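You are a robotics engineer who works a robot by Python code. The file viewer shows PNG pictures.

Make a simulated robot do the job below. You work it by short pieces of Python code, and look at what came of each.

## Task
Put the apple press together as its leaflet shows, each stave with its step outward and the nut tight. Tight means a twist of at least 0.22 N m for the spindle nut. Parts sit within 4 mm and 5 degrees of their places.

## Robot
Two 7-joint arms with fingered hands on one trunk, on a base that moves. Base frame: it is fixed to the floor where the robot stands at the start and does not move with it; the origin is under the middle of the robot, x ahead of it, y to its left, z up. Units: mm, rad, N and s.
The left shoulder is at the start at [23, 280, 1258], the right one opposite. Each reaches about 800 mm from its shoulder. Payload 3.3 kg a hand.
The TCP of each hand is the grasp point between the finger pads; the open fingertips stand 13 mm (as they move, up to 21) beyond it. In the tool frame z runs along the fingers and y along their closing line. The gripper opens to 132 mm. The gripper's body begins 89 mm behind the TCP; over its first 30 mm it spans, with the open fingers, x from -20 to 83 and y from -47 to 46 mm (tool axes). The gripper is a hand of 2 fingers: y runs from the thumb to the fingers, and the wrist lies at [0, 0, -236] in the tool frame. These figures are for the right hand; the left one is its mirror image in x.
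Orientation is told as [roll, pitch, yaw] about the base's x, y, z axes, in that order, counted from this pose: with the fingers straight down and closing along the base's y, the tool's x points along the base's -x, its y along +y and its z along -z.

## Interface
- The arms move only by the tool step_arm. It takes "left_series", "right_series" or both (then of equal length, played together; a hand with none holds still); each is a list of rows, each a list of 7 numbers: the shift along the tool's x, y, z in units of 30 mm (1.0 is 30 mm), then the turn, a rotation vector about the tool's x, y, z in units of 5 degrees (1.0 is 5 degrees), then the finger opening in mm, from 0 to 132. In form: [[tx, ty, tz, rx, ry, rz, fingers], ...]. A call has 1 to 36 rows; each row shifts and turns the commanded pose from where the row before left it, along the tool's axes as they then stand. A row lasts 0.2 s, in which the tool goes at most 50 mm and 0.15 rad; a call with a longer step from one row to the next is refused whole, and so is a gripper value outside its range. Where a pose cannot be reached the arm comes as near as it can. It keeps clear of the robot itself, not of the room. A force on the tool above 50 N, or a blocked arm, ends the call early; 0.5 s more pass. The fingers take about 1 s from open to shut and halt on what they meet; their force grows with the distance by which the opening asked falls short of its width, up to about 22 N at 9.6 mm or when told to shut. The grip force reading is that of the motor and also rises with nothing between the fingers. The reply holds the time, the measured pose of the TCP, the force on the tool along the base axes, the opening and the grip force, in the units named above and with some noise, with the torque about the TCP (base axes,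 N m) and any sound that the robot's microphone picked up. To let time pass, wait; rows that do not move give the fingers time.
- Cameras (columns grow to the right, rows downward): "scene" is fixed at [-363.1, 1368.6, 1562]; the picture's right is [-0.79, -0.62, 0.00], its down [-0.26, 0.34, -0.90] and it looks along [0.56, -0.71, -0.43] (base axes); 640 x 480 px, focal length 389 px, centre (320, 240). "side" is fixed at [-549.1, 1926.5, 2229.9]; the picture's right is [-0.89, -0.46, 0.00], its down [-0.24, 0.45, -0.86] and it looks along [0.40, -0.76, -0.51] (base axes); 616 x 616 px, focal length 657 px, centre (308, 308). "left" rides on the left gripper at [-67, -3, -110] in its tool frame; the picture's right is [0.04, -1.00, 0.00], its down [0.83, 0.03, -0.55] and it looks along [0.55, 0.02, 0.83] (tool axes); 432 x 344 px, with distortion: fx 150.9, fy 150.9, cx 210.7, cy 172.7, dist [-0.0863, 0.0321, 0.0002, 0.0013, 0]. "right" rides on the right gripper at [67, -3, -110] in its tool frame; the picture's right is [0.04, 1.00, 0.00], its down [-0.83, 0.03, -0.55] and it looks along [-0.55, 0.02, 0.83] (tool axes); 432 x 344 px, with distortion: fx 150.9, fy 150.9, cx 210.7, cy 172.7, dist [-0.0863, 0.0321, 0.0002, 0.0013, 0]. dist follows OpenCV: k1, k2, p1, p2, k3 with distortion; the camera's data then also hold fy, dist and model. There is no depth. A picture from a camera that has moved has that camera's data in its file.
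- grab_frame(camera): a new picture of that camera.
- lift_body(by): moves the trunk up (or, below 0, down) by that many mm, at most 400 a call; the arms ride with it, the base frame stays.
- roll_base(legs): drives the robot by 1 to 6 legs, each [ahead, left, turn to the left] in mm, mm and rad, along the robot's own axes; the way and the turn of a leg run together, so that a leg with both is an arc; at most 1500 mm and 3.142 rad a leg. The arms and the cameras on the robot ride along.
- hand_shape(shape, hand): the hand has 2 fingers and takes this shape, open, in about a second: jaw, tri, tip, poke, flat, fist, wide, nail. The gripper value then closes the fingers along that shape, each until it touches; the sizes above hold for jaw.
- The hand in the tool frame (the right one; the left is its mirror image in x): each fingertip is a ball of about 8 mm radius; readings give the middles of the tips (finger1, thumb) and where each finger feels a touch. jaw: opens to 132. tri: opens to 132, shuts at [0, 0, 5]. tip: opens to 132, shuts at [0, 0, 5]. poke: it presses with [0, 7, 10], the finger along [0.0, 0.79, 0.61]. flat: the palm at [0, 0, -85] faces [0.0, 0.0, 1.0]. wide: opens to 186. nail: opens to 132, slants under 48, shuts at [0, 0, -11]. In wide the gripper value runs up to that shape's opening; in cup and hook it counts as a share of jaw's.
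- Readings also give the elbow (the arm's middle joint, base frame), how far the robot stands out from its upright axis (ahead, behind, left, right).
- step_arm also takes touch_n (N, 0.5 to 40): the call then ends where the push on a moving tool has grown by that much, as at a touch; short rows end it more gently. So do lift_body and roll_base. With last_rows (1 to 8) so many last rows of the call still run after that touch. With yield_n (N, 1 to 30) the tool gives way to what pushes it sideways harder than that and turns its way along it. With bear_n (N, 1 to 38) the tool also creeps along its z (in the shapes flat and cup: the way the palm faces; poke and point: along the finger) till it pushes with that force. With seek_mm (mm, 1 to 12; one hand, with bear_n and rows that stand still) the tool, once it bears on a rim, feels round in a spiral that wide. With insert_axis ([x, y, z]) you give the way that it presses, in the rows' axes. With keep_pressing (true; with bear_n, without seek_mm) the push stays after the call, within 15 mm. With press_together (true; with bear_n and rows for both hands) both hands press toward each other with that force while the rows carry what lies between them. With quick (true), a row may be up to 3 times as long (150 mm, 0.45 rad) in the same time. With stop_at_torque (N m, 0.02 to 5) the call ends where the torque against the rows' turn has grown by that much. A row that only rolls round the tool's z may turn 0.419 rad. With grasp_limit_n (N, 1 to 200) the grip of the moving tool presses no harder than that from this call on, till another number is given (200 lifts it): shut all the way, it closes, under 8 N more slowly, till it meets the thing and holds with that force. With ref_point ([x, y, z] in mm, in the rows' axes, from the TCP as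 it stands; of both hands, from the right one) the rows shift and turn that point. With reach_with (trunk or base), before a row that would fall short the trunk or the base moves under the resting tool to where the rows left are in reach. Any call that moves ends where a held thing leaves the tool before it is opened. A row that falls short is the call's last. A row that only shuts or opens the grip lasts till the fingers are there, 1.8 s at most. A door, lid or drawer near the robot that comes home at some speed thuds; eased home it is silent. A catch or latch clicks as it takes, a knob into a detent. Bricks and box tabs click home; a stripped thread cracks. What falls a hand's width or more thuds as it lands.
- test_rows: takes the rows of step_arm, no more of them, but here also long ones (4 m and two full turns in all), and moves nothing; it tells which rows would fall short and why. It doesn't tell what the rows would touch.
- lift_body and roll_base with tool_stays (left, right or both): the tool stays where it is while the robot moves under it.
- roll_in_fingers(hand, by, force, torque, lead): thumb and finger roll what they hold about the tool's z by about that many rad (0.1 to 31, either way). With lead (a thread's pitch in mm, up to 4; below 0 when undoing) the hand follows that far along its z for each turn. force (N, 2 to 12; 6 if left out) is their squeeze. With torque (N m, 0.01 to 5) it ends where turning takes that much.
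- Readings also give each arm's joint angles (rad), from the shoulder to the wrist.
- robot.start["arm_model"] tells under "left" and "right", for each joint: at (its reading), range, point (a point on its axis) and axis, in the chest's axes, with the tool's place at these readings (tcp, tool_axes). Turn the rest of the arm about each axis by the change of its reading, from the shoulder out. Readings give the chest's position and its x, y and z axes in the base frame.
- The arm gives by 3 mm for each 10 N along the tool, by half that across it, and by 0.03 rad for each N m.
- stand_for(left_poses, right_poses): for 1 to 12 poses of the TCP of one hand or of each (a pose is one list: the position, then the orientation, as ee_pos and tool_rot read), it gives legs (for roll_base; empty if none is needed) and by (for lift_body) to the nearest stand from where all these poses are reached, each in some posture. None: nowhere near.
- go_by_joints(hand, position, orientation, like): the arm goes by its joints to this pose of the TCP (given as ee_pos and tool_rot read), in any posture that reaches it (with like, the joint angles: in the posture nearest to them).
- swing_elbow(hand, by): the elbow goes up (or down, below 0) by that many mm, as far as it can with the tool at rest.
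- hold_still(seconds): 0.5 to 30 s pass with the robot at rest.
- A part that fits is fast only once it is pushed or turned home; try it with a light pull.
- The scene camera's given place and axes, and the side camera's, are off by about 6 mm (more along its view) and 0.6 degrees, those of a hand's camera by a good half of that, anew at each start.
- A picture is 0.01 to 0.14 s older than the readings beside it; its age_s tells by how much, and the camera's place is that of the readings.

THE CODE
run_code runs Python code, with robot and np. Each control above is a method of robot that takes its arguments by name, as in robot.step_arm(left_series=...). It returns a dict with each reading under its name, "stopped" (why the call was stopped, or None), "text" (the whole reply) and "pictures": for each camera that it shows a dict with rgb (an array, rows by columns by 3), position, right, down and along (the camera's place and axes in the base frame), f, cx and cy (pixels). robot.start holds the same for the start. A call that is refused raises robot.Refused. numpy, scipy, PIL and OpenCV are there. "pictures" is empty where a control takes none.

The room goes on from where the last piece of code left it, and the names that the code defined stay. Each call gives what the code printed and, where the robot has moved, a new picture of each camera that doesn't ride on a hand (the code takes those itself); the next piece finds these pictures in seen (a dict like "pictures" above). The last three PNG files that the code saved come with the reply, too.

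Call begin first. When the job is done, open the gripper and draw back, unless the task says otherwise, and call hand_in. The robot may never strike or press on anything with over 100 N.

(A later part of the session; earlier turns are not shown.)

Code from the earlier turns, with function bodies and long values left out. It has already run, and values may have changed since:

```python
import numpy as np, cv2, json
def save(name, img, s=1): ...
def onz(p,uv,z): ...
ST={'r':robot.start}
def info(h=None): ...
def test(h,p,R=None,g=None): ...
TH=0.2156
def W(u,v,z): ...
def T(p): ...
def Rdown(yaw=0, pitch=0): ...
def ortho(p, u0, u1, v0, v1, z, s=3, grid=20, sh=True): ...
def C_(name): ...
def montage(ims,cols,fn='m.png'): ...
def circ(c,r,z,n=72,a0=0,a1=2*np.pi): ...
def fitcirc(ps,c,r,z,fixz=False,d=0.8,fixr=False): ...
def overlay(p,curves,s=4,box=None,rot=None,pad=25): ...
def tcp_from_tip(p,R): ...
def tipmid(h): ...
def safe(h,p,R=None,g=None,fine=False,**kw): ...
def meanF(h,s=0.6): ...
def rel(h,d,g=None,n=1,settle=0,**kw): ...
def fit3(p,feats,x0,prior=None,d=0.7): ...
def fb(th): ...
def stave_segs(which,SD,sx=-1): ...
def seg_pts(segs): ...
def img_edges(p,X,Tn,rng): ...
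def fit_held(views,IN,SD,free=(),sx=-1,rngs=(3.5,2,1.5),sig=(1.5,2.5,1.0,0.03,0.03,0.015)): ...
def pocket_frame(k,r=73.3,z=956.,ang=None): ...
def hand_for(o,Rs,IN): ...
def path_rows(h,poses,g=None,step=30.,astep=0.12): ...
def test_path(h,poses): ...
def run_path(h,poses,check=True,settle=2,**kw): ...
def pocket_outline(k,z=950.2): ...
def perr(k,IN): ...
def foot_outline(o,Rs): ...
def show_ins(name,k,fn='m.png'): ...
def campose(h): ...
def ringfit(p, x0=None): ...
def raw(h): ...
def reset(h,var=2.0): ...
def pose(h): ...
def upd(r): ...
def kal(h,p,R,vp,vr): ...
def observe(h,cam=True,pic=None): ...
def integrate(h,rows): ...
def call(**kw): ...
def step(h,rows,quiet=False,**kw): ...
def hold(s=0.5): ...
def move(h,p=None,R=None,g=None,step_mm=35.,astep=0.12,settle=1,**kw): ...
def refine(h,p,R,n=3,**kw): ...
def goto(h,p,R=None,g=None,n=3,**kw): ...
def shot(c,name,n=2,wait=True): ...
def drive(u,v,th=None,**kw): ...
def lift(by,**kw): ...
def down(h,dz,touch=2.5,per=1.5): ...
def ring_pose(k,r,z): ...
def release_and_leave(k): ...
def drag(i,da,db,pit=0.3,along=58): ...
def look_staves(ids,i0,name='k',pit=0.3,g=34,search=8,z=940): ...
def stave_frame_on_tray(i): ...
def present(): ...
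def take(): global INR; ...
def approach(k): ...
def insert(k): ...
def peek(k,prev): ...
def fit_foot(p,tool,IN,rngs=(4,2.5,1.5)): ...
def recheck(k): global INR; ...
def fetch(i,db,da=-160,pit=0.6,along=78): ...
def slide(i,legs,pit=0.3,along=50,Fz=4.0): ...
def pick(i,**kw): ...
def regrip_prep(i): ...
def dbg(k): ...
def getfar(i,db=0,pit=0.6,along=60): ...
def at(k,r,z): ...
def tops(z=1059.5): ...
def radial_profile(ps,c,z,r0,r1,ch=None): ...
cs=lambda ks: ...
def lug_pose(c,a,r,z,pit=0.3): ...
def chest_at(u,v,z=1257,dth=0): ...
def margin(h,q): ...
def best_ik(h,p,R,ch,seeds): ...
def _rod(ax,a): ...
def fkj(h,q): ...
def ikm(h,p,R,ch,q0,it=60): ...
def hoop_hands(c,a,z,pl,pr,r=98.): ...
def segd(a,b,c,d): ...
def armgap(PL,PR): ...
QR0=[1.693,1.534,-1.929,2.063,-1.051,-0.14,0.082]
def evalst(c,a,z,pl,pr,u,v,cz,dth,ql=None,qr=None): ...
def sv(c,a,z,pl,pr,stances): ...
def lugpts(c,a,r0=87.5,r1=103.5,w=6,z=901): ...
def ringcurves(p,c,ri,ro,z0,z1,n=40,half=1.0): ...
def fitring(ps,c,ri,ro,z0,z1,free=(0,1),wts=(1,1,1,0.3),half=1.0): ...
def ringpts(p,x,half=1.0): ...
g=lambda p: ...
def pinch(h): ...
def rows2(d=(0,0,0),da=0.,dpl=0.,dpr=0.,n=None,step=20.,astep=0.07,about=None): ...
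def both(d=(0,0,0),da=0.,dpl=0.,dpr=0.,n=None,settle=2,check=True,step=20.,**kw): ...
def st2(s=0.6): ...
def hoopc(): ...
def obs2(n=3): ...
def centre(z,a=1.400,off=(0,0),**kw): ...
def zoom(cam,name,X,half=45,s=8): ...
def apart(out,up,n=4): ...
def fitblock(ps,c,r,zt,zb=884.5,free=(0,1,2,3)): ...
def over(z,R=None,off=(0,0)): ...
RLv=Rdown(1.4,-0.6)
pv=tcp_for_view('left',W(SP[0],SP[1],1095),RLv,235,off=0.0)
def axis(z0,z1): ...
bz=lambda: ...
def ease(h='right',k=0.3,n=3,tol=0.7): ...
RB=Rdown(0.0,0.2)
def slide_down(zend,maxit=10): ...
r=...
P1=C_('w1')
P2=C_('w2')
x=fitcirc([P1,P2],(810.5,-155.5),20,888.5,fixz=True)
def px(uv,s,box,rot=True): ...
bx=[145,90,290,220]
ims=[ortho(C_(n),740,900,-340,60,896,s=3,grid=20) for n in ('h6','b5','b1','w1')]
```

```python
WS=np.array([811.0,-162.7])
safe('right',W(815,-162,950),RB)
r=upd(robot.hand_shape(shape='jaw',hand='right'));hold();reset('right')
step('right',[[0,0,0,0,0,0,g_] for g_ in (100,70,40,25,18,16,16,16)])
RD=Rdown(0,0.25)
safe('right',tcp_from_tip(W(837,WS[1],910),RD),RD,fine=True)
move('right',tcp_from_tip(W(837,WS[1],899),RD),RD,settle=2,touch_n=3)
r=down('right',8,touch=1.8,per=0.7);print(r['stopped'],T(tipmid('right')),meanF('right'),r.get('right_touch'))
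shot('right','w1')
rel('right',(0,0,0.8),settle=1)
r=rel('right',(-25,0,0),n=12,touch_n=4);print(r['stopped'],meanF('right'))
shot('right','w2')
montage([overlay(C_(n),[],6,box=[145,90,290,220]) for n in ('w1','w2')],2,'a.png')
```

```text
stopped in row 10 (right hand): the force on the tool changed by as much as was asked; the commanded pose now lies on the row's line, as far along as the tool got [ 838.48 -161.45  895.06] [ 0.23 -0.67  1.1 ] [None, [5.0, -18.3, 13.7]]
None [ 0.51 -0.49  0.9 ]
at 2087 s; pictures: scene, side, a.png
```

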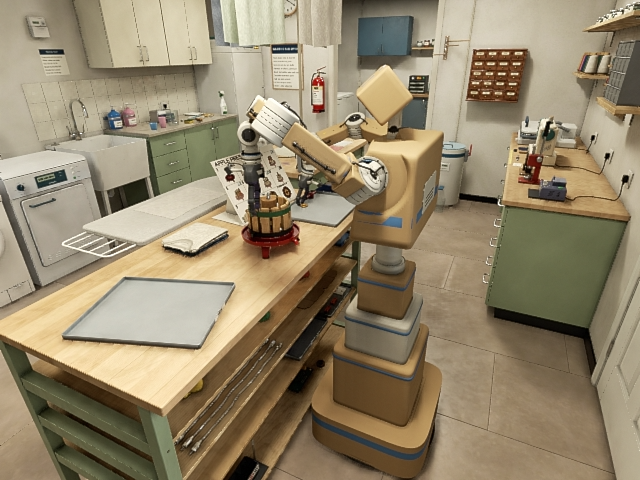

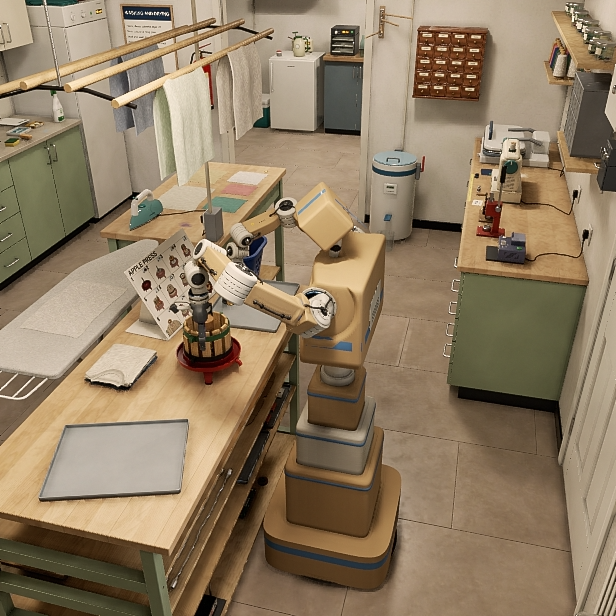

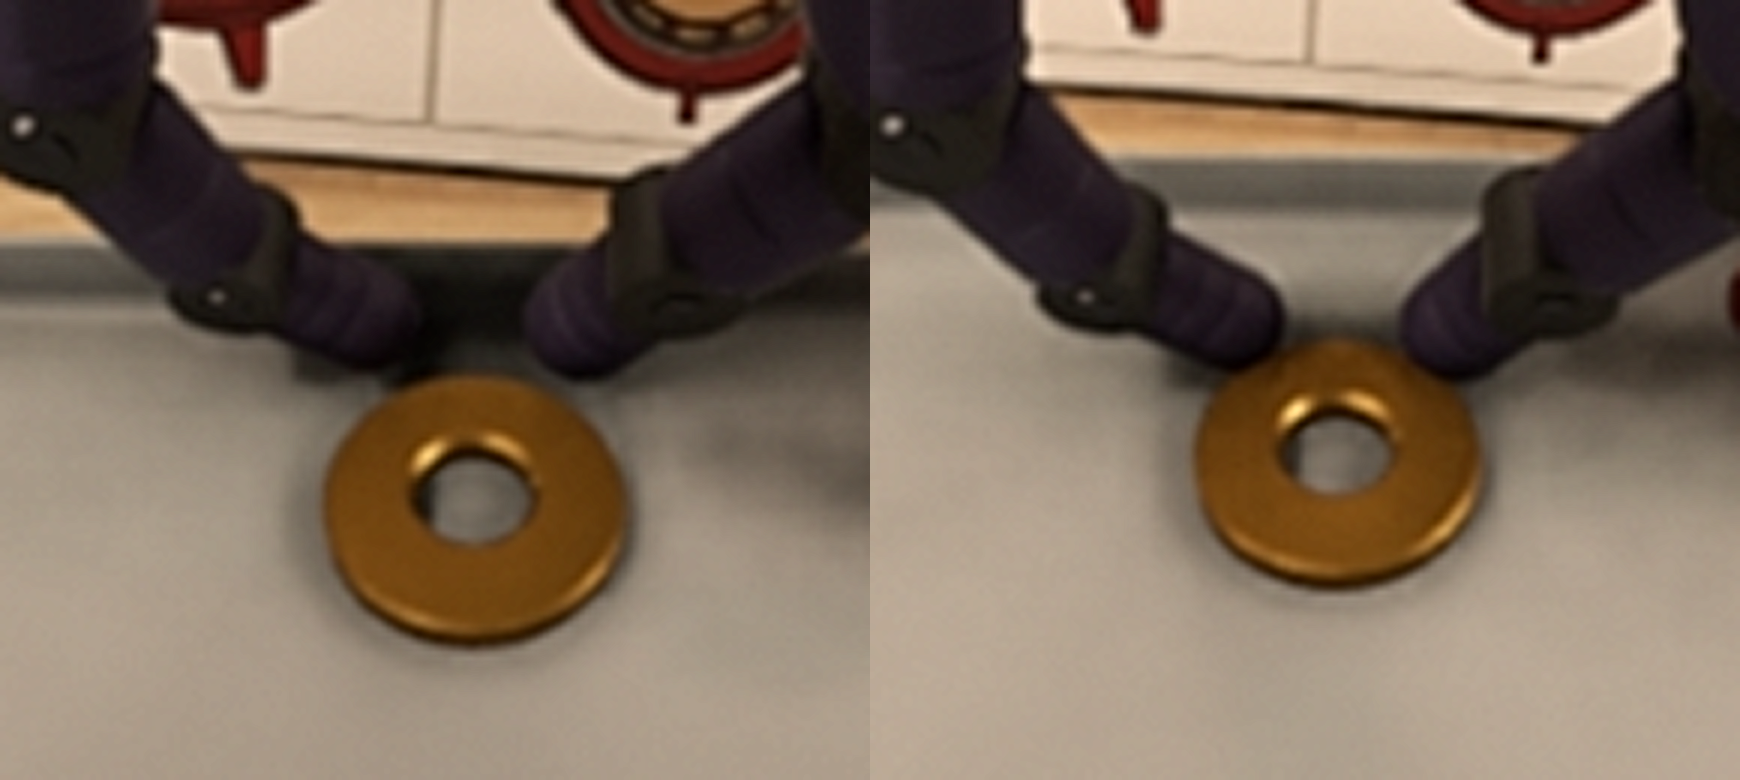

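```python
r=rel('right',(-70,0,0.2),n=24,touch_n=4);print(r['stopped'],meanF('right'))
rel('right',(4,0,0),n=2);rel('right',(0,0,50),n=3)
tp=T(tipmid('right'));print(tp)
RV=Rdown(0,0)
safe('right',W(tp[0]-28,tp[1],960),RV)
r=upd(robot.hand_shape(shape='nail',hand='right'));hold();reset('right')
step('right',[[0,0,0,0,0,0,g_] for g_ in (100,75,60,52,49,49,49,49)])
goto('right',W(tp[0]-28,tp[1],925),RV);shot('right','w1');P1=C_('w1')
x=fitcirc([P1],(tp[0]-28,tp[1]),20.3,887.5,fixz=True);print(x)
goto('right',W(x[0],x[1],900),RV);shot('right','w2');P2=C_('w2')
x=fitcirc([P1,P2],x[:2],20.3,887.5,fixz=True);print(x,fitcirc([P2],x[:2],20.3,887.5,fixz=True),fitcirc([P2],x[:2],7,887,fixz=True))
montage([overlay(P,[circ(x,x[2],x[3])],6,box=[145,90,290,220]) for P in (P1,P2)],2,'a.png');print(ST['r']['right_fingertips']);info('right')
```

```text
None [ 0.25 -0.2   0.65]
[ 746.66 -161.91  945.6 ]
[ 725.99 -161.94   20.65  887.5 ]
[ 726.04 -161.9    20.72  887.5 ] [ 726.08 -161.91   20.77  887.5 ] [ 726.26 -161.99    6.6   887.  ]
[[0.4, 31.9, -10.0], [-0.3, -32.9, -11.3]]
right pos [743.0, -4.5, 901.8] rot [-0.004, -0.002, 0.215] F [-0.5, 0.2, -0.3] M [-0.02, 0.0, 0.01] w 49.0 gf 0.1 q [1.826, 0.511, -2.096, 1.457, -1.185, 0.243, 0.944]
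t 2109.2 base [242.1, 182.9, 0.218] chest [250.5, 185.8, 1224.6] stopped None
at 2109 s; pictures: scene, side, a.png
```

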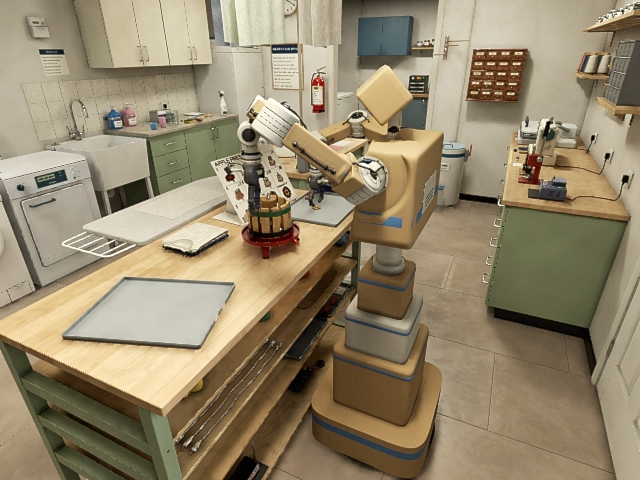

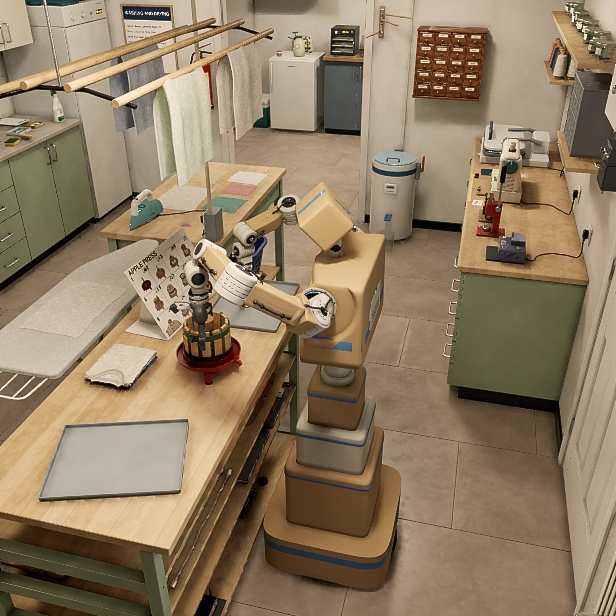

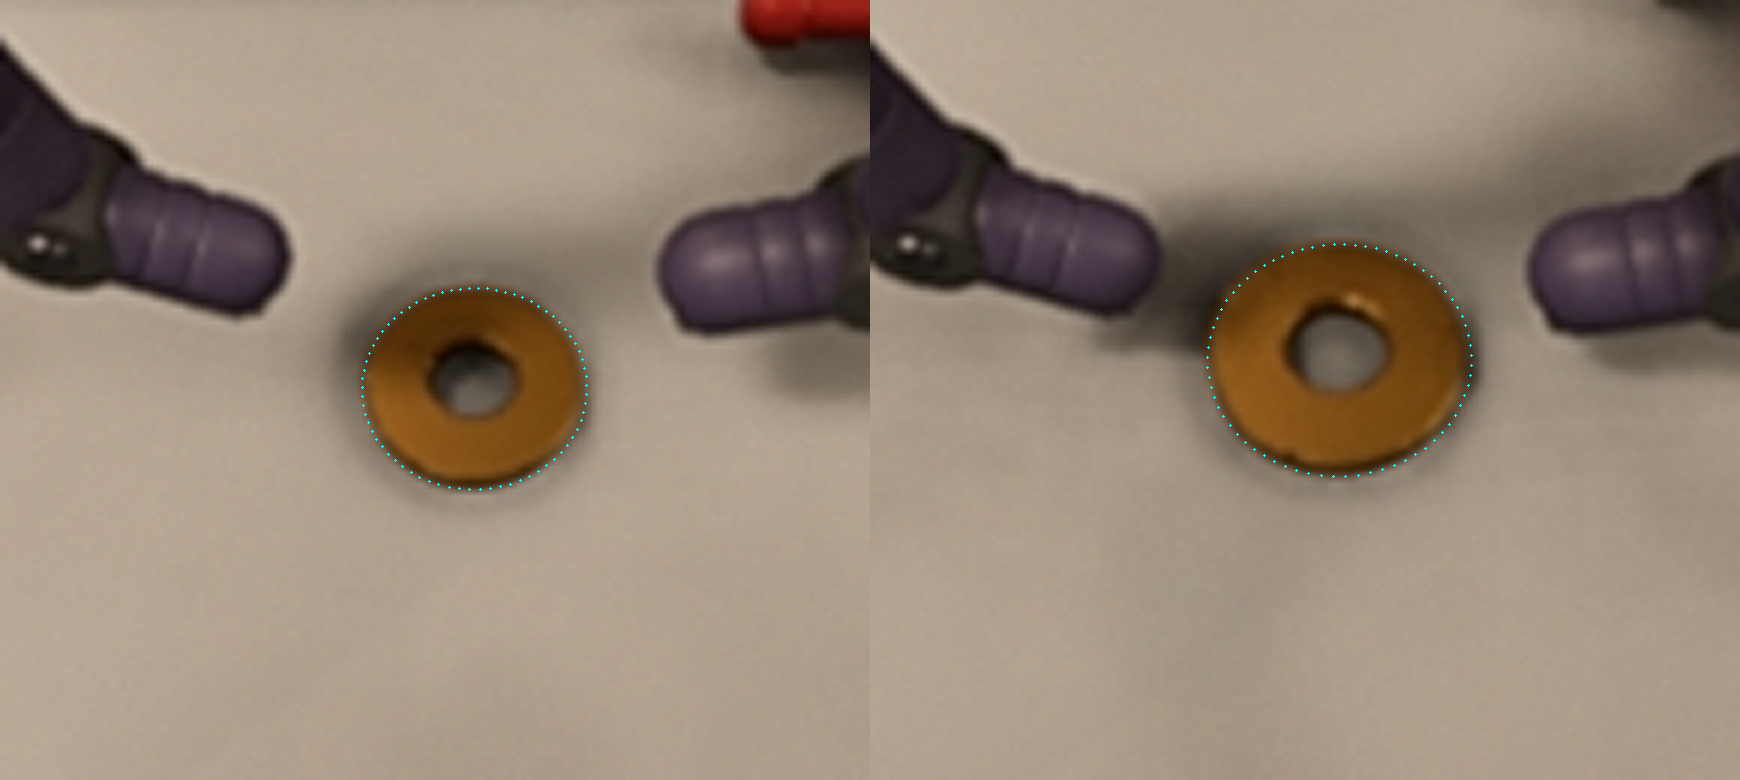

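```python
WS=np.array([726.2,-161.9])
move('right',W(WS[0],WS[1]+0.4,888),RV,settle=2,touch_n=3)
r=down('right',10,touch=2.5,per=0.7);print(r['stopped'],T(pose('right')[0]),meanF('right'),r.get('right_touch'))
shot('right','w1')
r=call(right_series=[[0,0,0,0,0,0,49]]*3,bear_n=3);print(r['stopped'],T(raw('right')[0]),T(r['right_contact_force']),r.get('right_touch'))
r=call(right_series=[[0,0,0,0,0,0,0]]*6,bear_n=3,grasp_limit_n=5);print(r['stopped'],T(raw('right')[0]),T(r['right_contact_force']),r['right_width'],r['right_gripper_force'],r['right_fingertips'],r.get('right_touch'))
shot('right','w2')
montage([overlay(g(C_(n)),[],6,box=[145,100,290,220]) for n in ('w1','w2')],2,'a.png')
```

```text
stopped in row 11 (right hand): the force on the tool changed by as much as was asked; the commanded pose now lies on the row's line, as far along as the tool got [ 726.41 -163.18  882.3 ] [-0.35  0.13  1.37] [[-0.3, 28.0, -1.7], None]
None [ 726.33 -163.06  882.5 ] [-0.02 -0.1   3.2 ] [[1.2, 30.0, -1.5], None]
None [ 725.41 -162.14  879.9 ] [-0.61  0.03  3.9 ] 33.3 5.2 [[0.0, 24.6, -12.2], [-0.2, -25.0, -11.4]] [[0.7, 19.6, -7.3], [-1.7, -18.7, -6.8]]
at 2117 s; pictures: scene, side, a.png
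```

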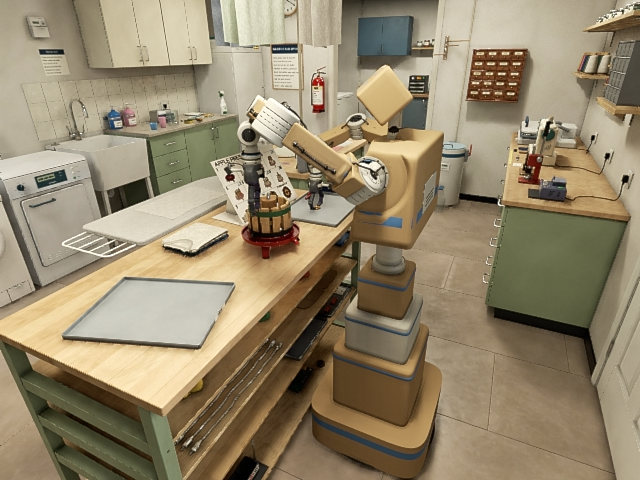

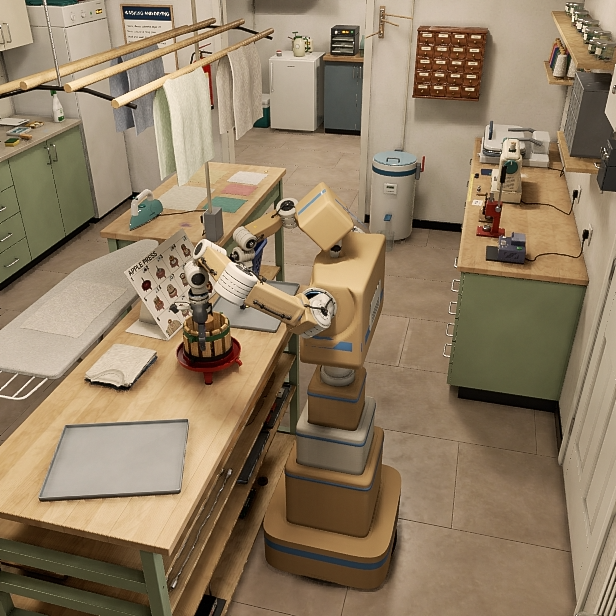

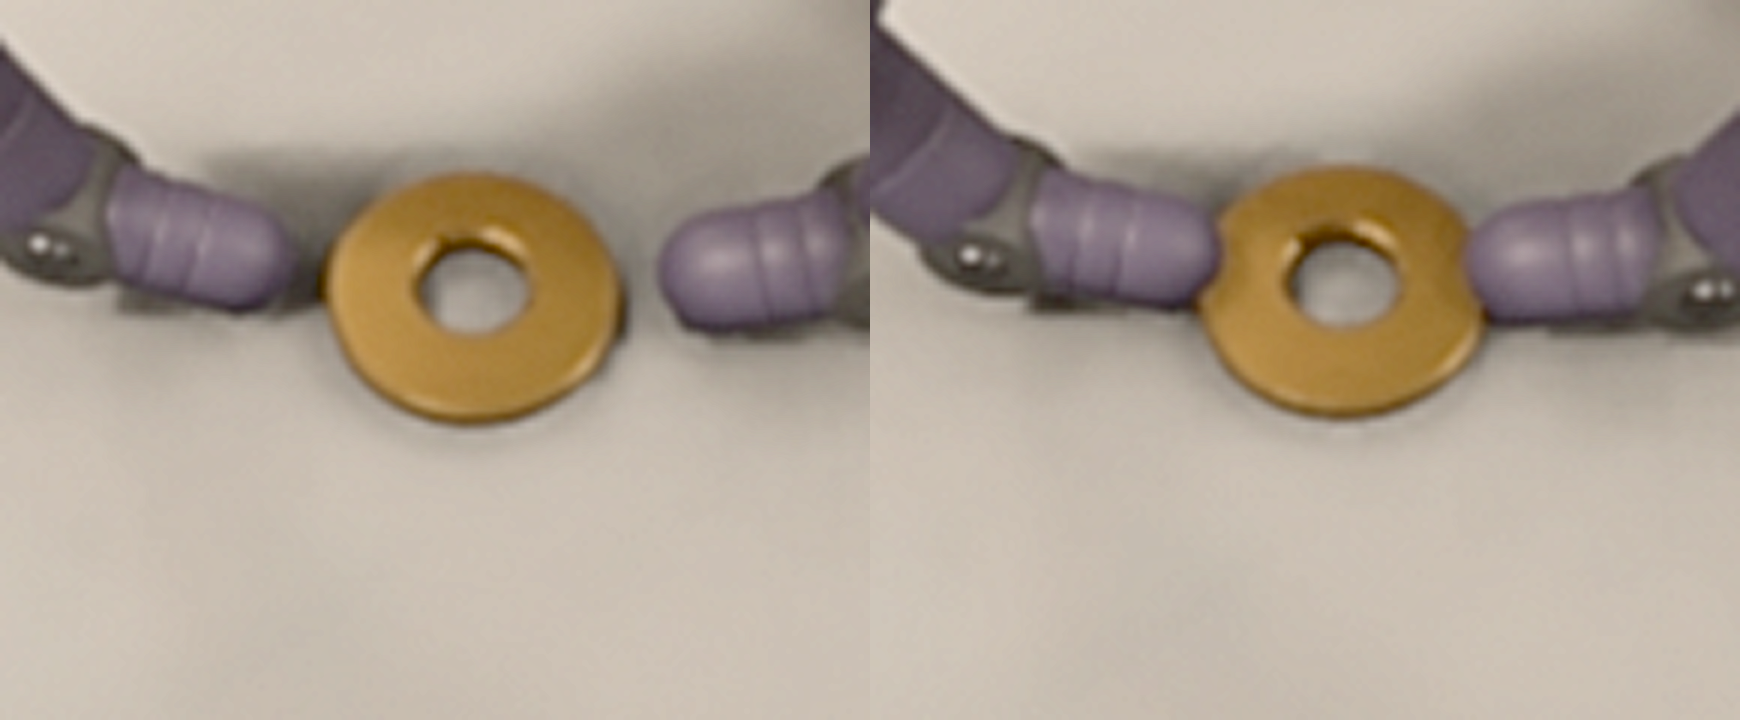

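```python
def gs(h='right'):
    r=ST['r'];print('w',r[h+'_width'],'gf',r[h+'_gripper_force'],'tips',r[h+'_fingertips'],'touch',r.get(h+'_touch'),[(k,v) for k,v in r.items() if 'sound' in k or 'heard' in k])
r=rel('right',(0,0,14),n=2,settle=2);print(r['stopped']);gs()
shot('right','w3');gs()
hold(4);gs();shot('right','w4')
montage([overlay(g(C_(n)),[],6,box=[145,100,290,220]) for n in ('w3','w4')],2,'a.png')
```

```text
None
w 32.4 gf 4.8 tips [[0.3, 23.8, -12.2], [-0.2, -23.8, -11.4]] touch [[1.1, 18.8, -4.4], [-3.0, -18.3, -3.8]] []
w 32.4 gf 5.2 tips [[0.3, 23.8, -12.2], [-0.2, -23.8, -11.4]] touch [[2.7, 17.7, -5.0], [-2.8, -18.2, -4.7]] []
w 30.7 gf 4.7 tips [[0.2, 24.1, -10.2], [0.2, -22.9, -13.1]] touch [[0.5, 19.2, -3.1], [-1.1, -17.2, -3.9]] []
at 2123 s; pictures: scene, side, a.png
```

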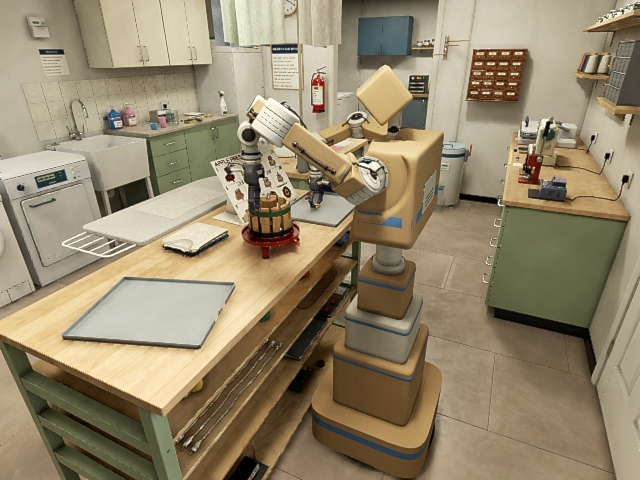

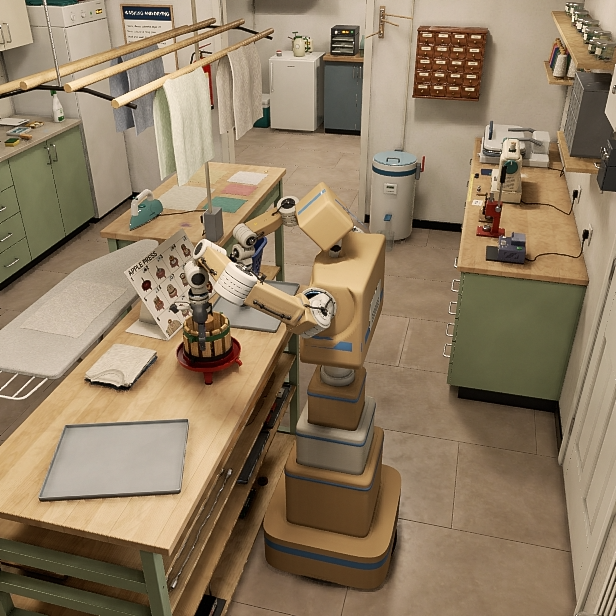

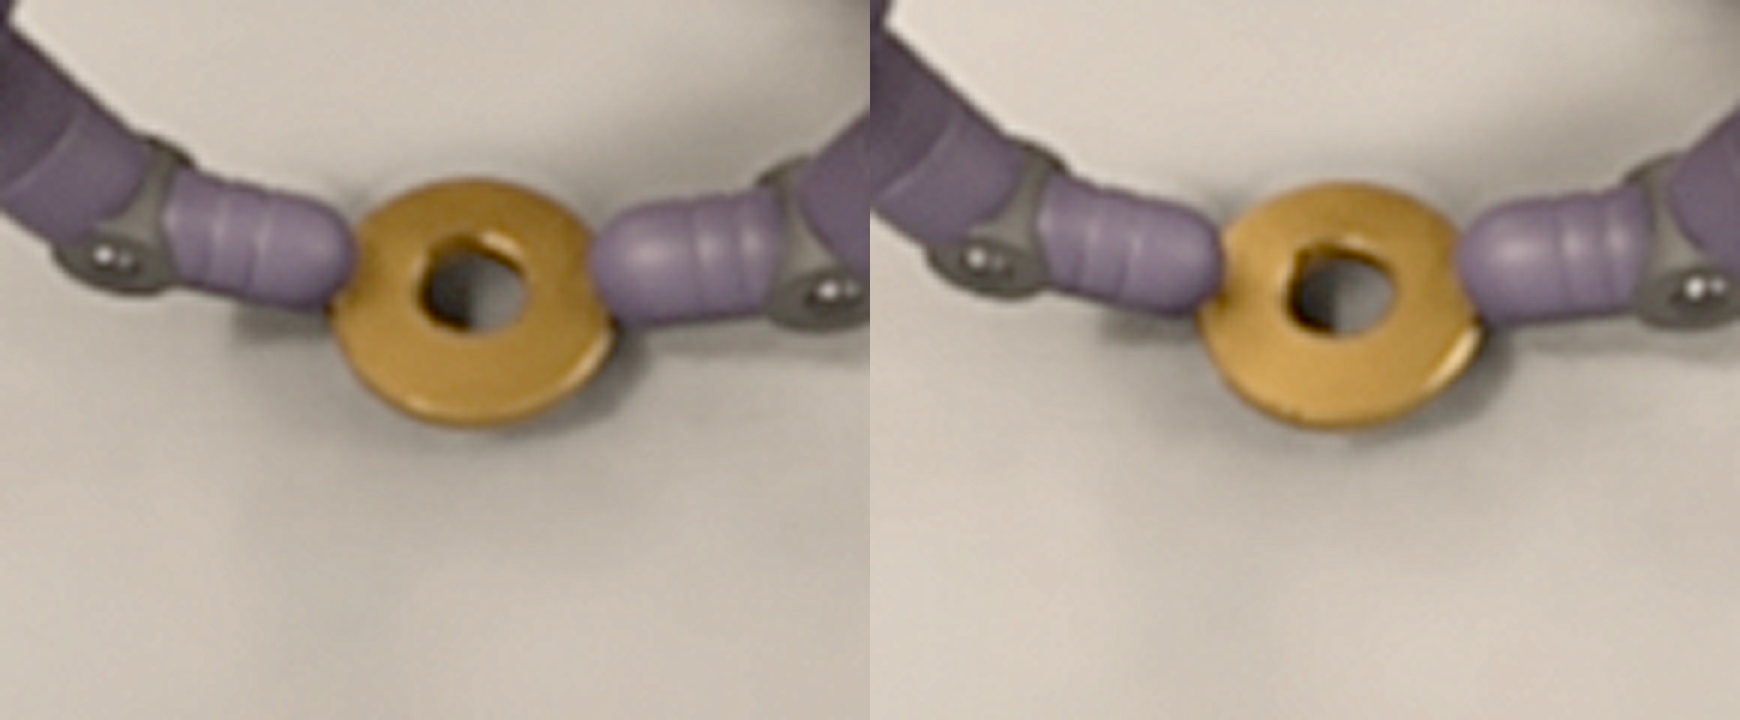

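```python
r=rel('right',(0,0,-6),n=3,settle=1);gs()
ims=[]
for i in range(4):
    hold(5);gs();shot('right','w5',wait=False);ims.append(overlay(g(C_('w5')),[],6,box=[175,125,260,205]))
montage(ims,4,'a.png');print(T(pose('right')[0]))
```

```text
w 30.0 gf 5.3 tips [[-0.3, 22.9, -10.3], [0.1, -23.7, -12.2]] touch [[1.3, 18.8, -2.7], [-0.8, -18.7, -3.9]] []
w 29.6 gf 4.9 tips [[0.0, 23.3, -10.1], [-0.1, -24.0, -10.4]] touch [[0.5, 18.1, -3.5], [-0.8, -19.0, -2.7]] []
w 28.7 gf 4.9 tips [[0.4, 23.0, -9.6], [-0.1, -24.0, -10.4]] touch [[1.0, 18.6, -2.6], [-0.3, -17.8, -3.1]] []
w 29.3 gf 5.2 tips [[0.4, 23.0, -9.6], [-0.1, -24.0, -10.4]] touch [[0.7, 19.4, -1.5], [-1.5, -16.8, -3.5]] []
w 29.9 gf 4.9 tips [[-0.5, 23.3, -10.3], [-0.1, -24.0, -10.4]] touch [[0.5, 18.3, -3.8], [-0.9, -18.3, -2.9]] []
[ 725.96 -161.48  887.86]
at 2144 s; pictures: scene, side
```

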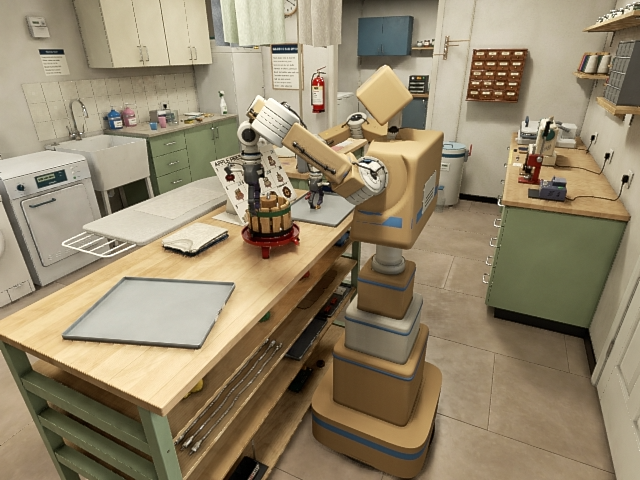

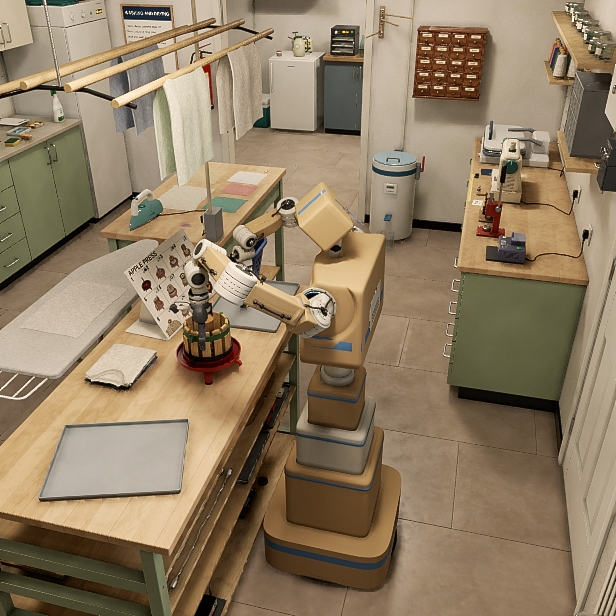

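```python
r=rel('right',(0,0,8),n=2,settle=1);gs();hold(5);gs();shot('right','w6');P6=C_('w6')
p,R=pose('right');c=T(p+R@[0,0,-3.])
x,cv=fit3(P6,[(20.3,0,0.9,2.24-1.0+0.0),(20.3,0,-0.9,0.9),(20.3,0,np.pi-0.9,np.pi+0.9),(6.8,0,0,2*np.pi)][1:],[c[0],c[1],c[2],0,0],prior=np.array([3,3,1.5,6,2.]));print(x,c)
montage([ims[0],ims[3],overlay(g(P6),cv,6,box=[175,125,260,205])],3,'a.png')
```

```text
w 29.9 gf 5.2 tips [[-0.5, 23.3, -10.3], [-0.1, -24.0, -10.4]] touch [[0.6, 19.0, -2.9], [-1.1, -17.9, -2.9]] []
w 29.9 gf 4.7 tips [[-0.5, 23.3, -10.3], [-0.1, -24.0, -10.4]] touch [[1.5, 19.1, -2.9], [-0.6, -18.7, -3.1]] []
[ 725.64 -161.7   900.22   -1.52   -2.1 ] [ 726.37 -161.77  898.92]
at 2150 s; pictures: scene, side, a.png
```

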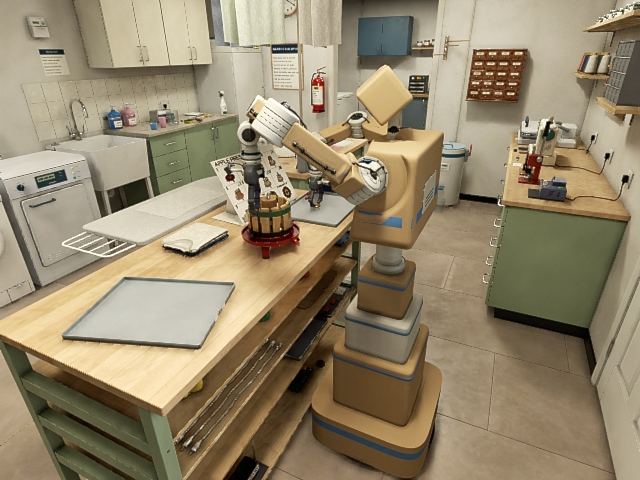

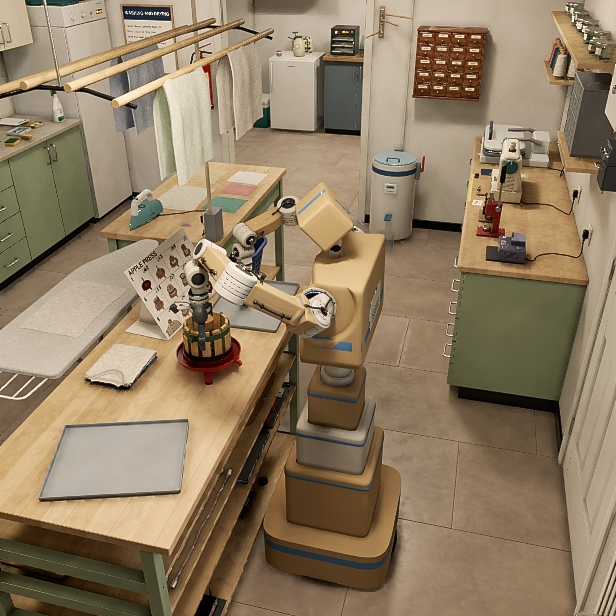

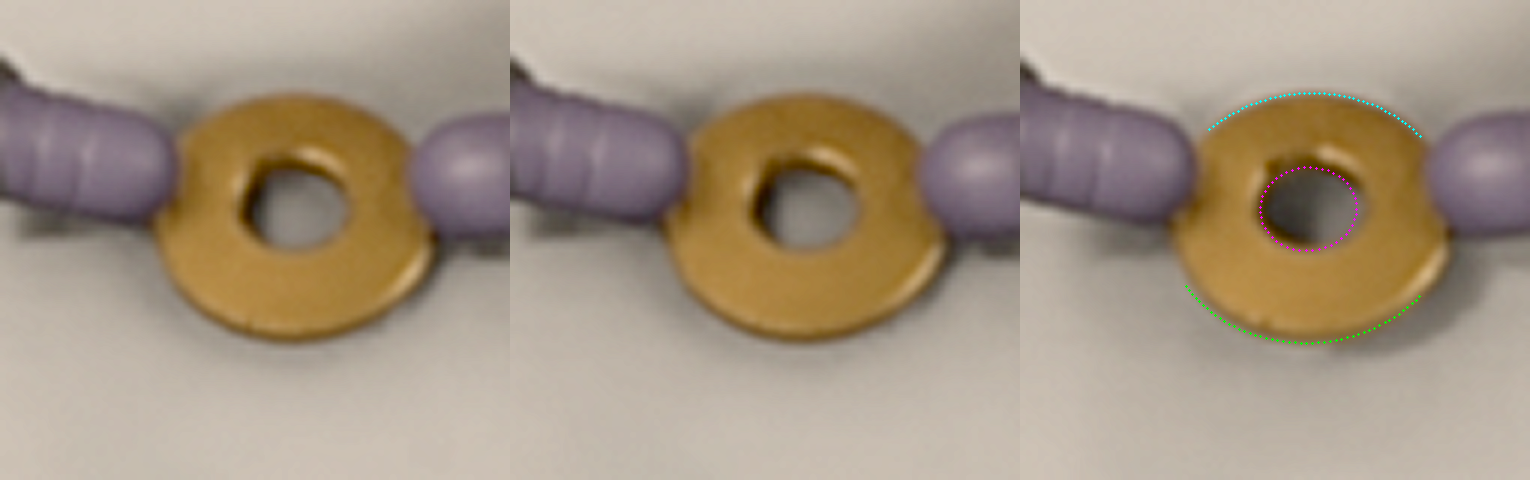

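```python
p,R=pose('right');BT=R.T@(W(x[0]+0.4,x[1],x[2]-2.5)-p);print(BT)
rel('right',(0,0,35),n=5);gs()
r=drive(274,325,TH);print(r['stopped']);gs()
r=lift(65);print(r['stopped'],r['chest position']);gs()
assert ST['r']['right_width']>26
p,R=pose('right');print(T(p))
run_path('right',[(W(720,T(p)[1],1120),RV),over(1118,RV)],step=18.);gs()
run_path('left',[(W(680,560,1150),Rdown(0.9,-0.3)),(pv+W(2,12,0),RLv)])
step('left',[[0,0,0,0,0,0,110]]*4)
goto('right',*over(1104,RV),n=4);gs()
shot('left','l1');shot('right','r1')
c=bz()
montage([overlay(g(C_(nm)),[axis(1070,1130),circ(c,20,c[2]+2,40)],8,box=[165,110,270,210]) for nm in ('l1','r1')],2,'a.png')
```

```text
[ 0.33  0.07 -1.81]
w 29.9 gf 4.3 tips [[-0.5, 23.3, -10.3], [-0.1, -24.0, -10.4]] touch [[0.5, 19.3, -2.8], [-1.3, -18.1, -3.5]] []
base uv [274.28 332.01] 0.216 None
None
w 30.1 gf 5.7 tips [[-0.5, 23.3, -10.3], [-0.1, -24.0, -10.4]] touch [[0.5, 17.4, -2.8], [-1.3, -17.5, -3.0]] []
None [202.5, 382.5, 1289.1]
w 30.1 gf 5.5 tips [[-0.5, 23.3, -10.3], [-0.1, -24.0, -10.4]] touch [[1.6, 18.7, -3.0], [-1.2, -18.2, -3.3]] []
[721.32  37.96 997.7 ]
w 29.2 gf 5.1 tips [[0.0, 23.3, -9.8], [-0.1, -23.2, -10.2]] touch [[0.1, 19.2, -2.2], [0.1, -17.3, -3.3]] []
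w 29.3 gf 5.1 tips [[0.3, 23.2, -10.6], [-0.6, -23.4, -10.1]] touch [[0.3, 17.9, -3.3], [0.6, -18.3, -2.7]] []
at 2171 s; pictures: scene, side, a.png
```

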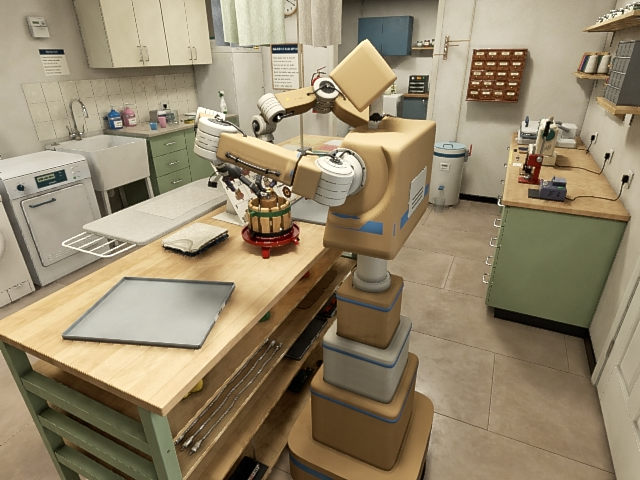

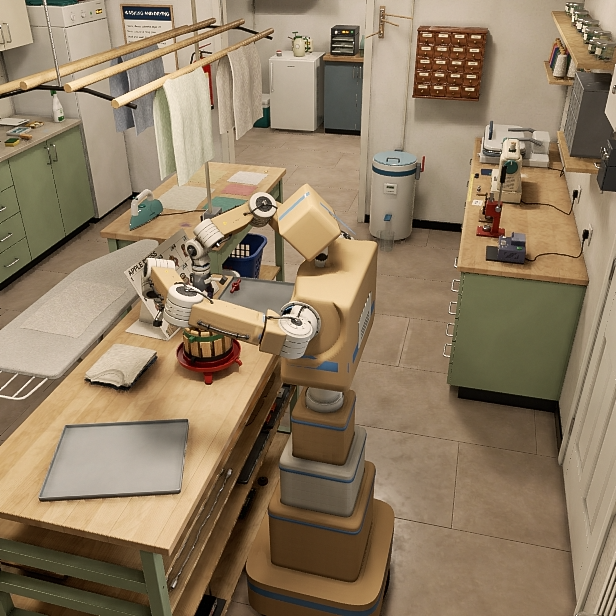

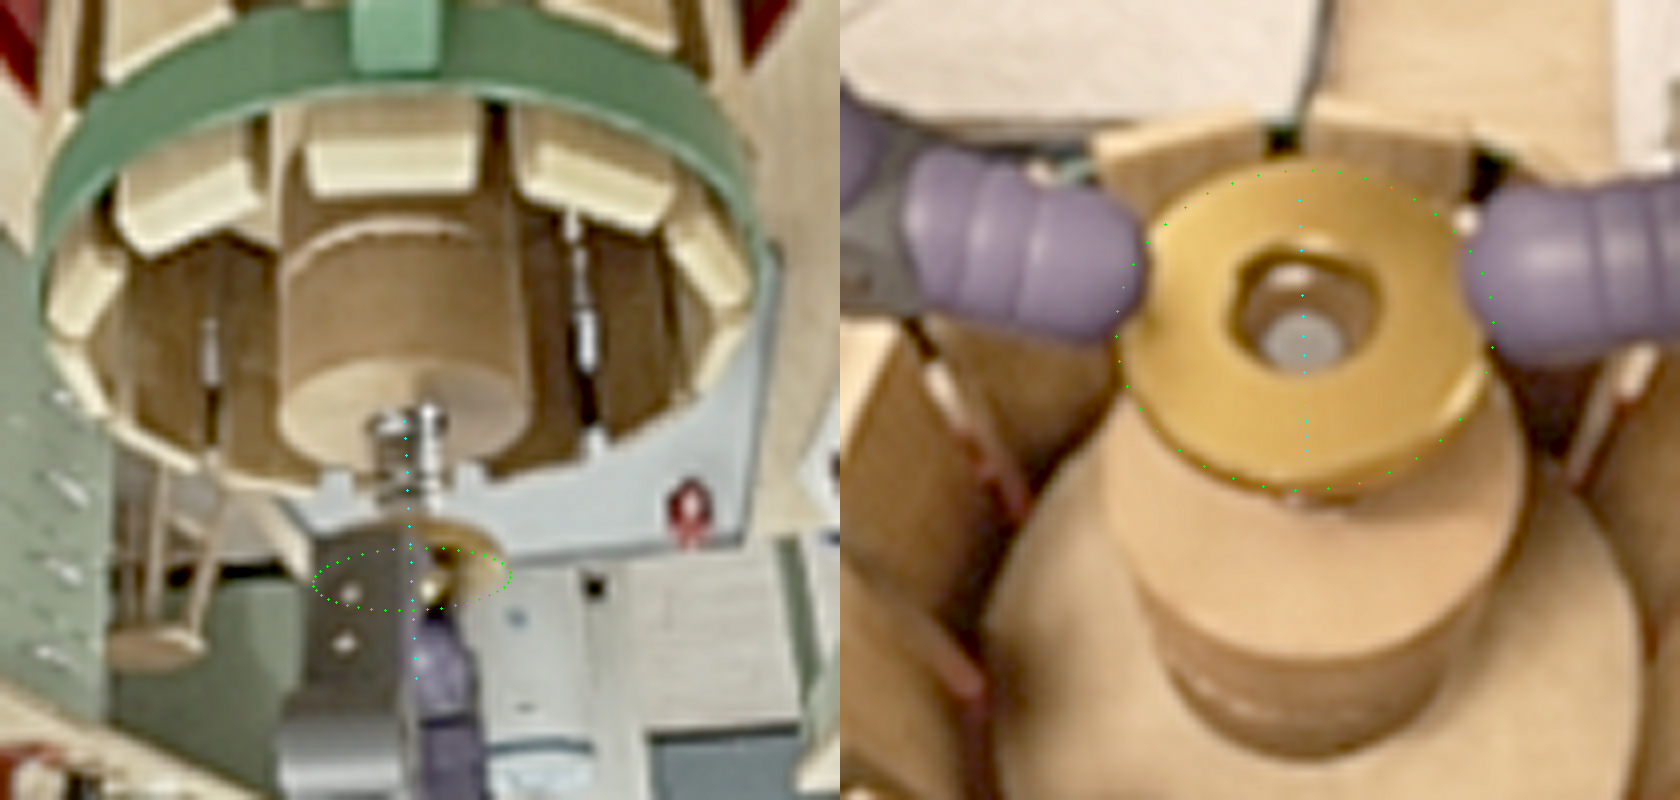

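```python
r=down('right',10,touch=1.8,per=0.7);print(r['stopped'],bz(),meanF('right'));gs()
shot('right','r0')
if not r['stopped']:
    r=down('right',12,touch=1.8,per=0.7);print(r['stopped'],bz(),meanF('right'));gs()
shot('right','r1')
if not r['stopped']:
    r=down('right',17,touch=1.8,per=0.6);print(r['stopped'],bz(),meanF('right'));gs()
shot('right','r2')
montage([overlay(g(C_(nm)),[],6,box=[165,110,270,210]) for nm in ('r0','r1','r2')],3,'a.png')
```

```text
None [ 712.36  260.31 1094.04] [ 0.05  0.11 -0.66]
w 29.6 gf 4.9 tips [[-0.7, 23.0, -9.7], [-0.3, -23.9, -11.1]] touch [[0.5, 18.6, -3.4], [0.2, -17.4, -2.6]] []
stopped in row 18 (right hand): the force on the tool changed by as much as was asked; the commanded pose now lies on the row's line, as far along as the tool got [ 713.24  260.64 1080.81] [-0.86  1.07 -0.44]
w 30.1 gf 4.7 tips [[0.1, 23.6, -10.2], [-0.3, -23.9, -11.1]] touch [[-0.4, 18.3, -3.9], [0.0, -18.7, -3.4]] []
at 2182 s; pictures: scene, side, a.png
```

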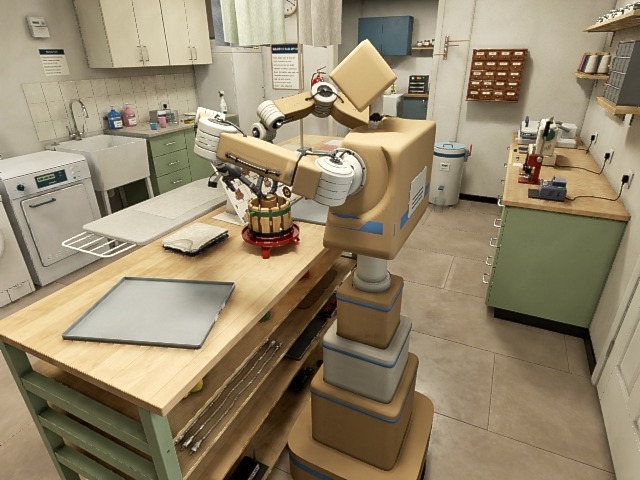

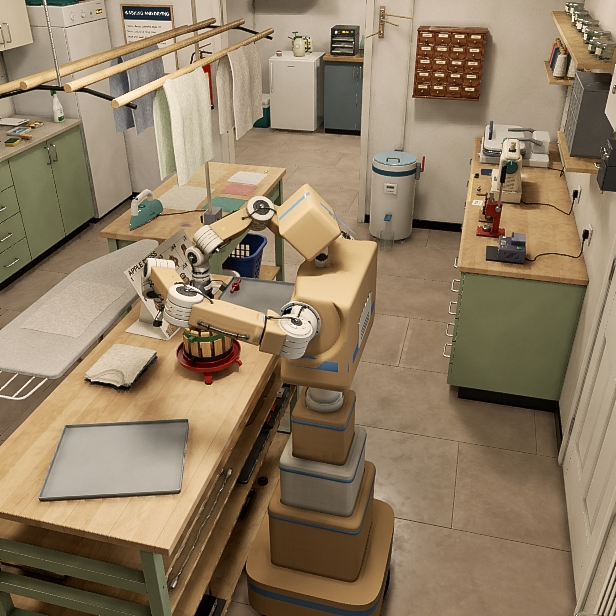

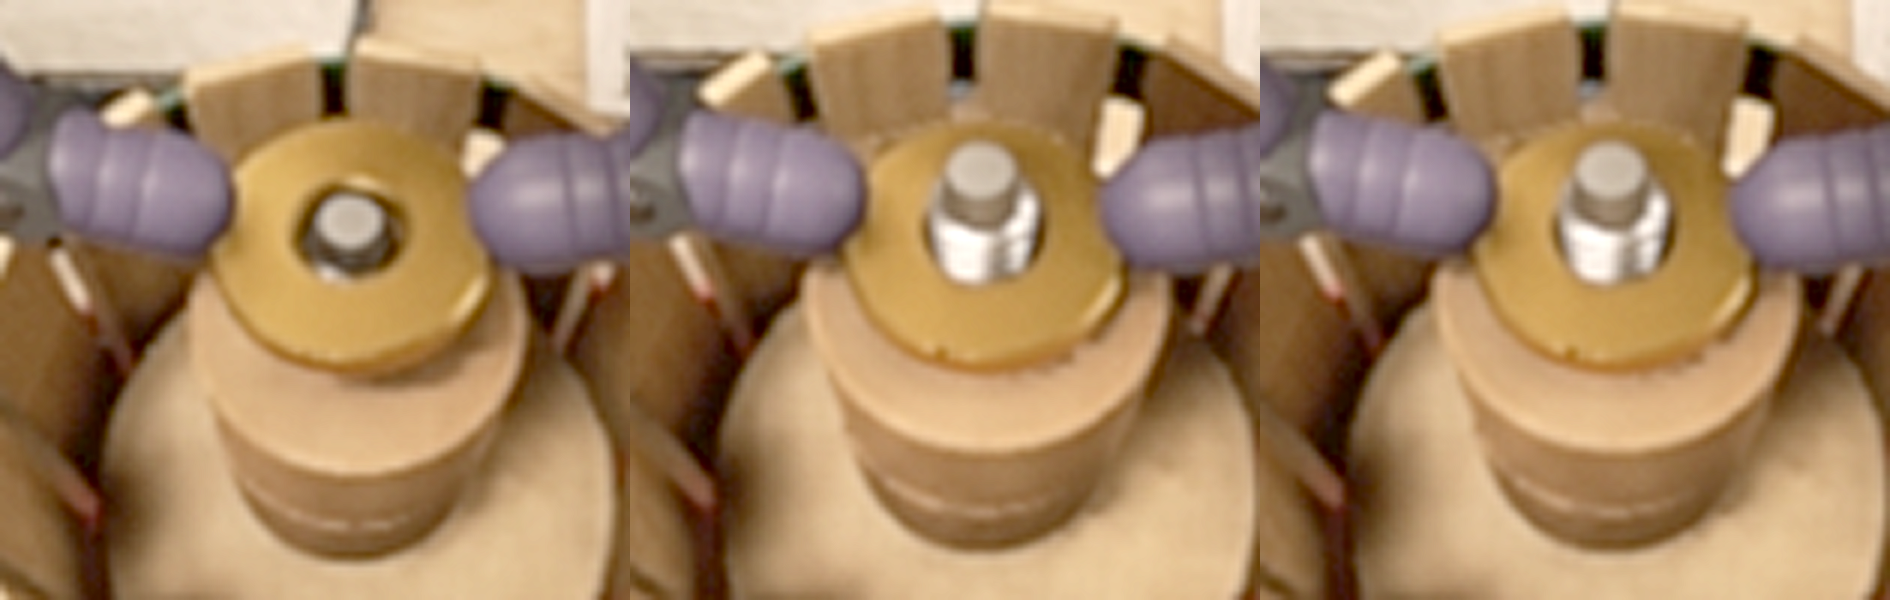

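```python
print(ease(tol=0.6))
for i in range(4):
    rem=bz()[2]-1065.5
    r=down('right',rem,touch=2.2,per=0.6);f=meanF('right');print(bool(r['stopped']),bz(),f);gs()
    if f[2]>0.9 and bz()[2]<1073: break
    ease(tol=0.6)
shot('right','r0');shot('left','l1')
montage([overlay(g(C_(nm)),[],7,box=[165,110,270,210]) for nm in ('r0','l1')],2,'a.png')
```

```text
[-0.16  0.29 -0.73]
True [ 713.44  260.6  1074.31] [-0.34 -0.14  0.7 ]
w 29.8 gf 4.6 tips [[0.1, 23.2, -11.1], [-0.3, -23.9, -11.1]] touch [[0.2, 18.0, -2.8], [0.0, -18.8, -2.8]] []
True [ 712.91  260.51 1074.21] [-0.38 -0.16  1.05]
w 29.5 gf 5.4 tips [[0.1, 23.2, -11.1], [-0.3, -23.9, -11.1]] touch [[0.1, 18.1, -3.5], [-1.1, -19.0, -3.3]] []
True [ 713.36  260.72 1074.61] [-0.03 -0.15  0.01]
w 29.4 gf 5.1 tips [[-0.1, 22.9, -10.2], [-0.3, -23.9, -11.1]] touch [[0.2, 18.0, -3.2], [-0.2, -17.7, -3.2]] []
True [ 713.65  260.65 1074.41] [ 0.11 -0.02  0.79]
w 29.4 gf 5.3 tips [[-0.1, 22.9, -10.2], [-0.3, -23.9, -11.1]] touch [[0.3, 18.2, -4.8], [-0.6, -18.2, -2.4]] []
at 2202 s; pictures: scene, side, a.png
```

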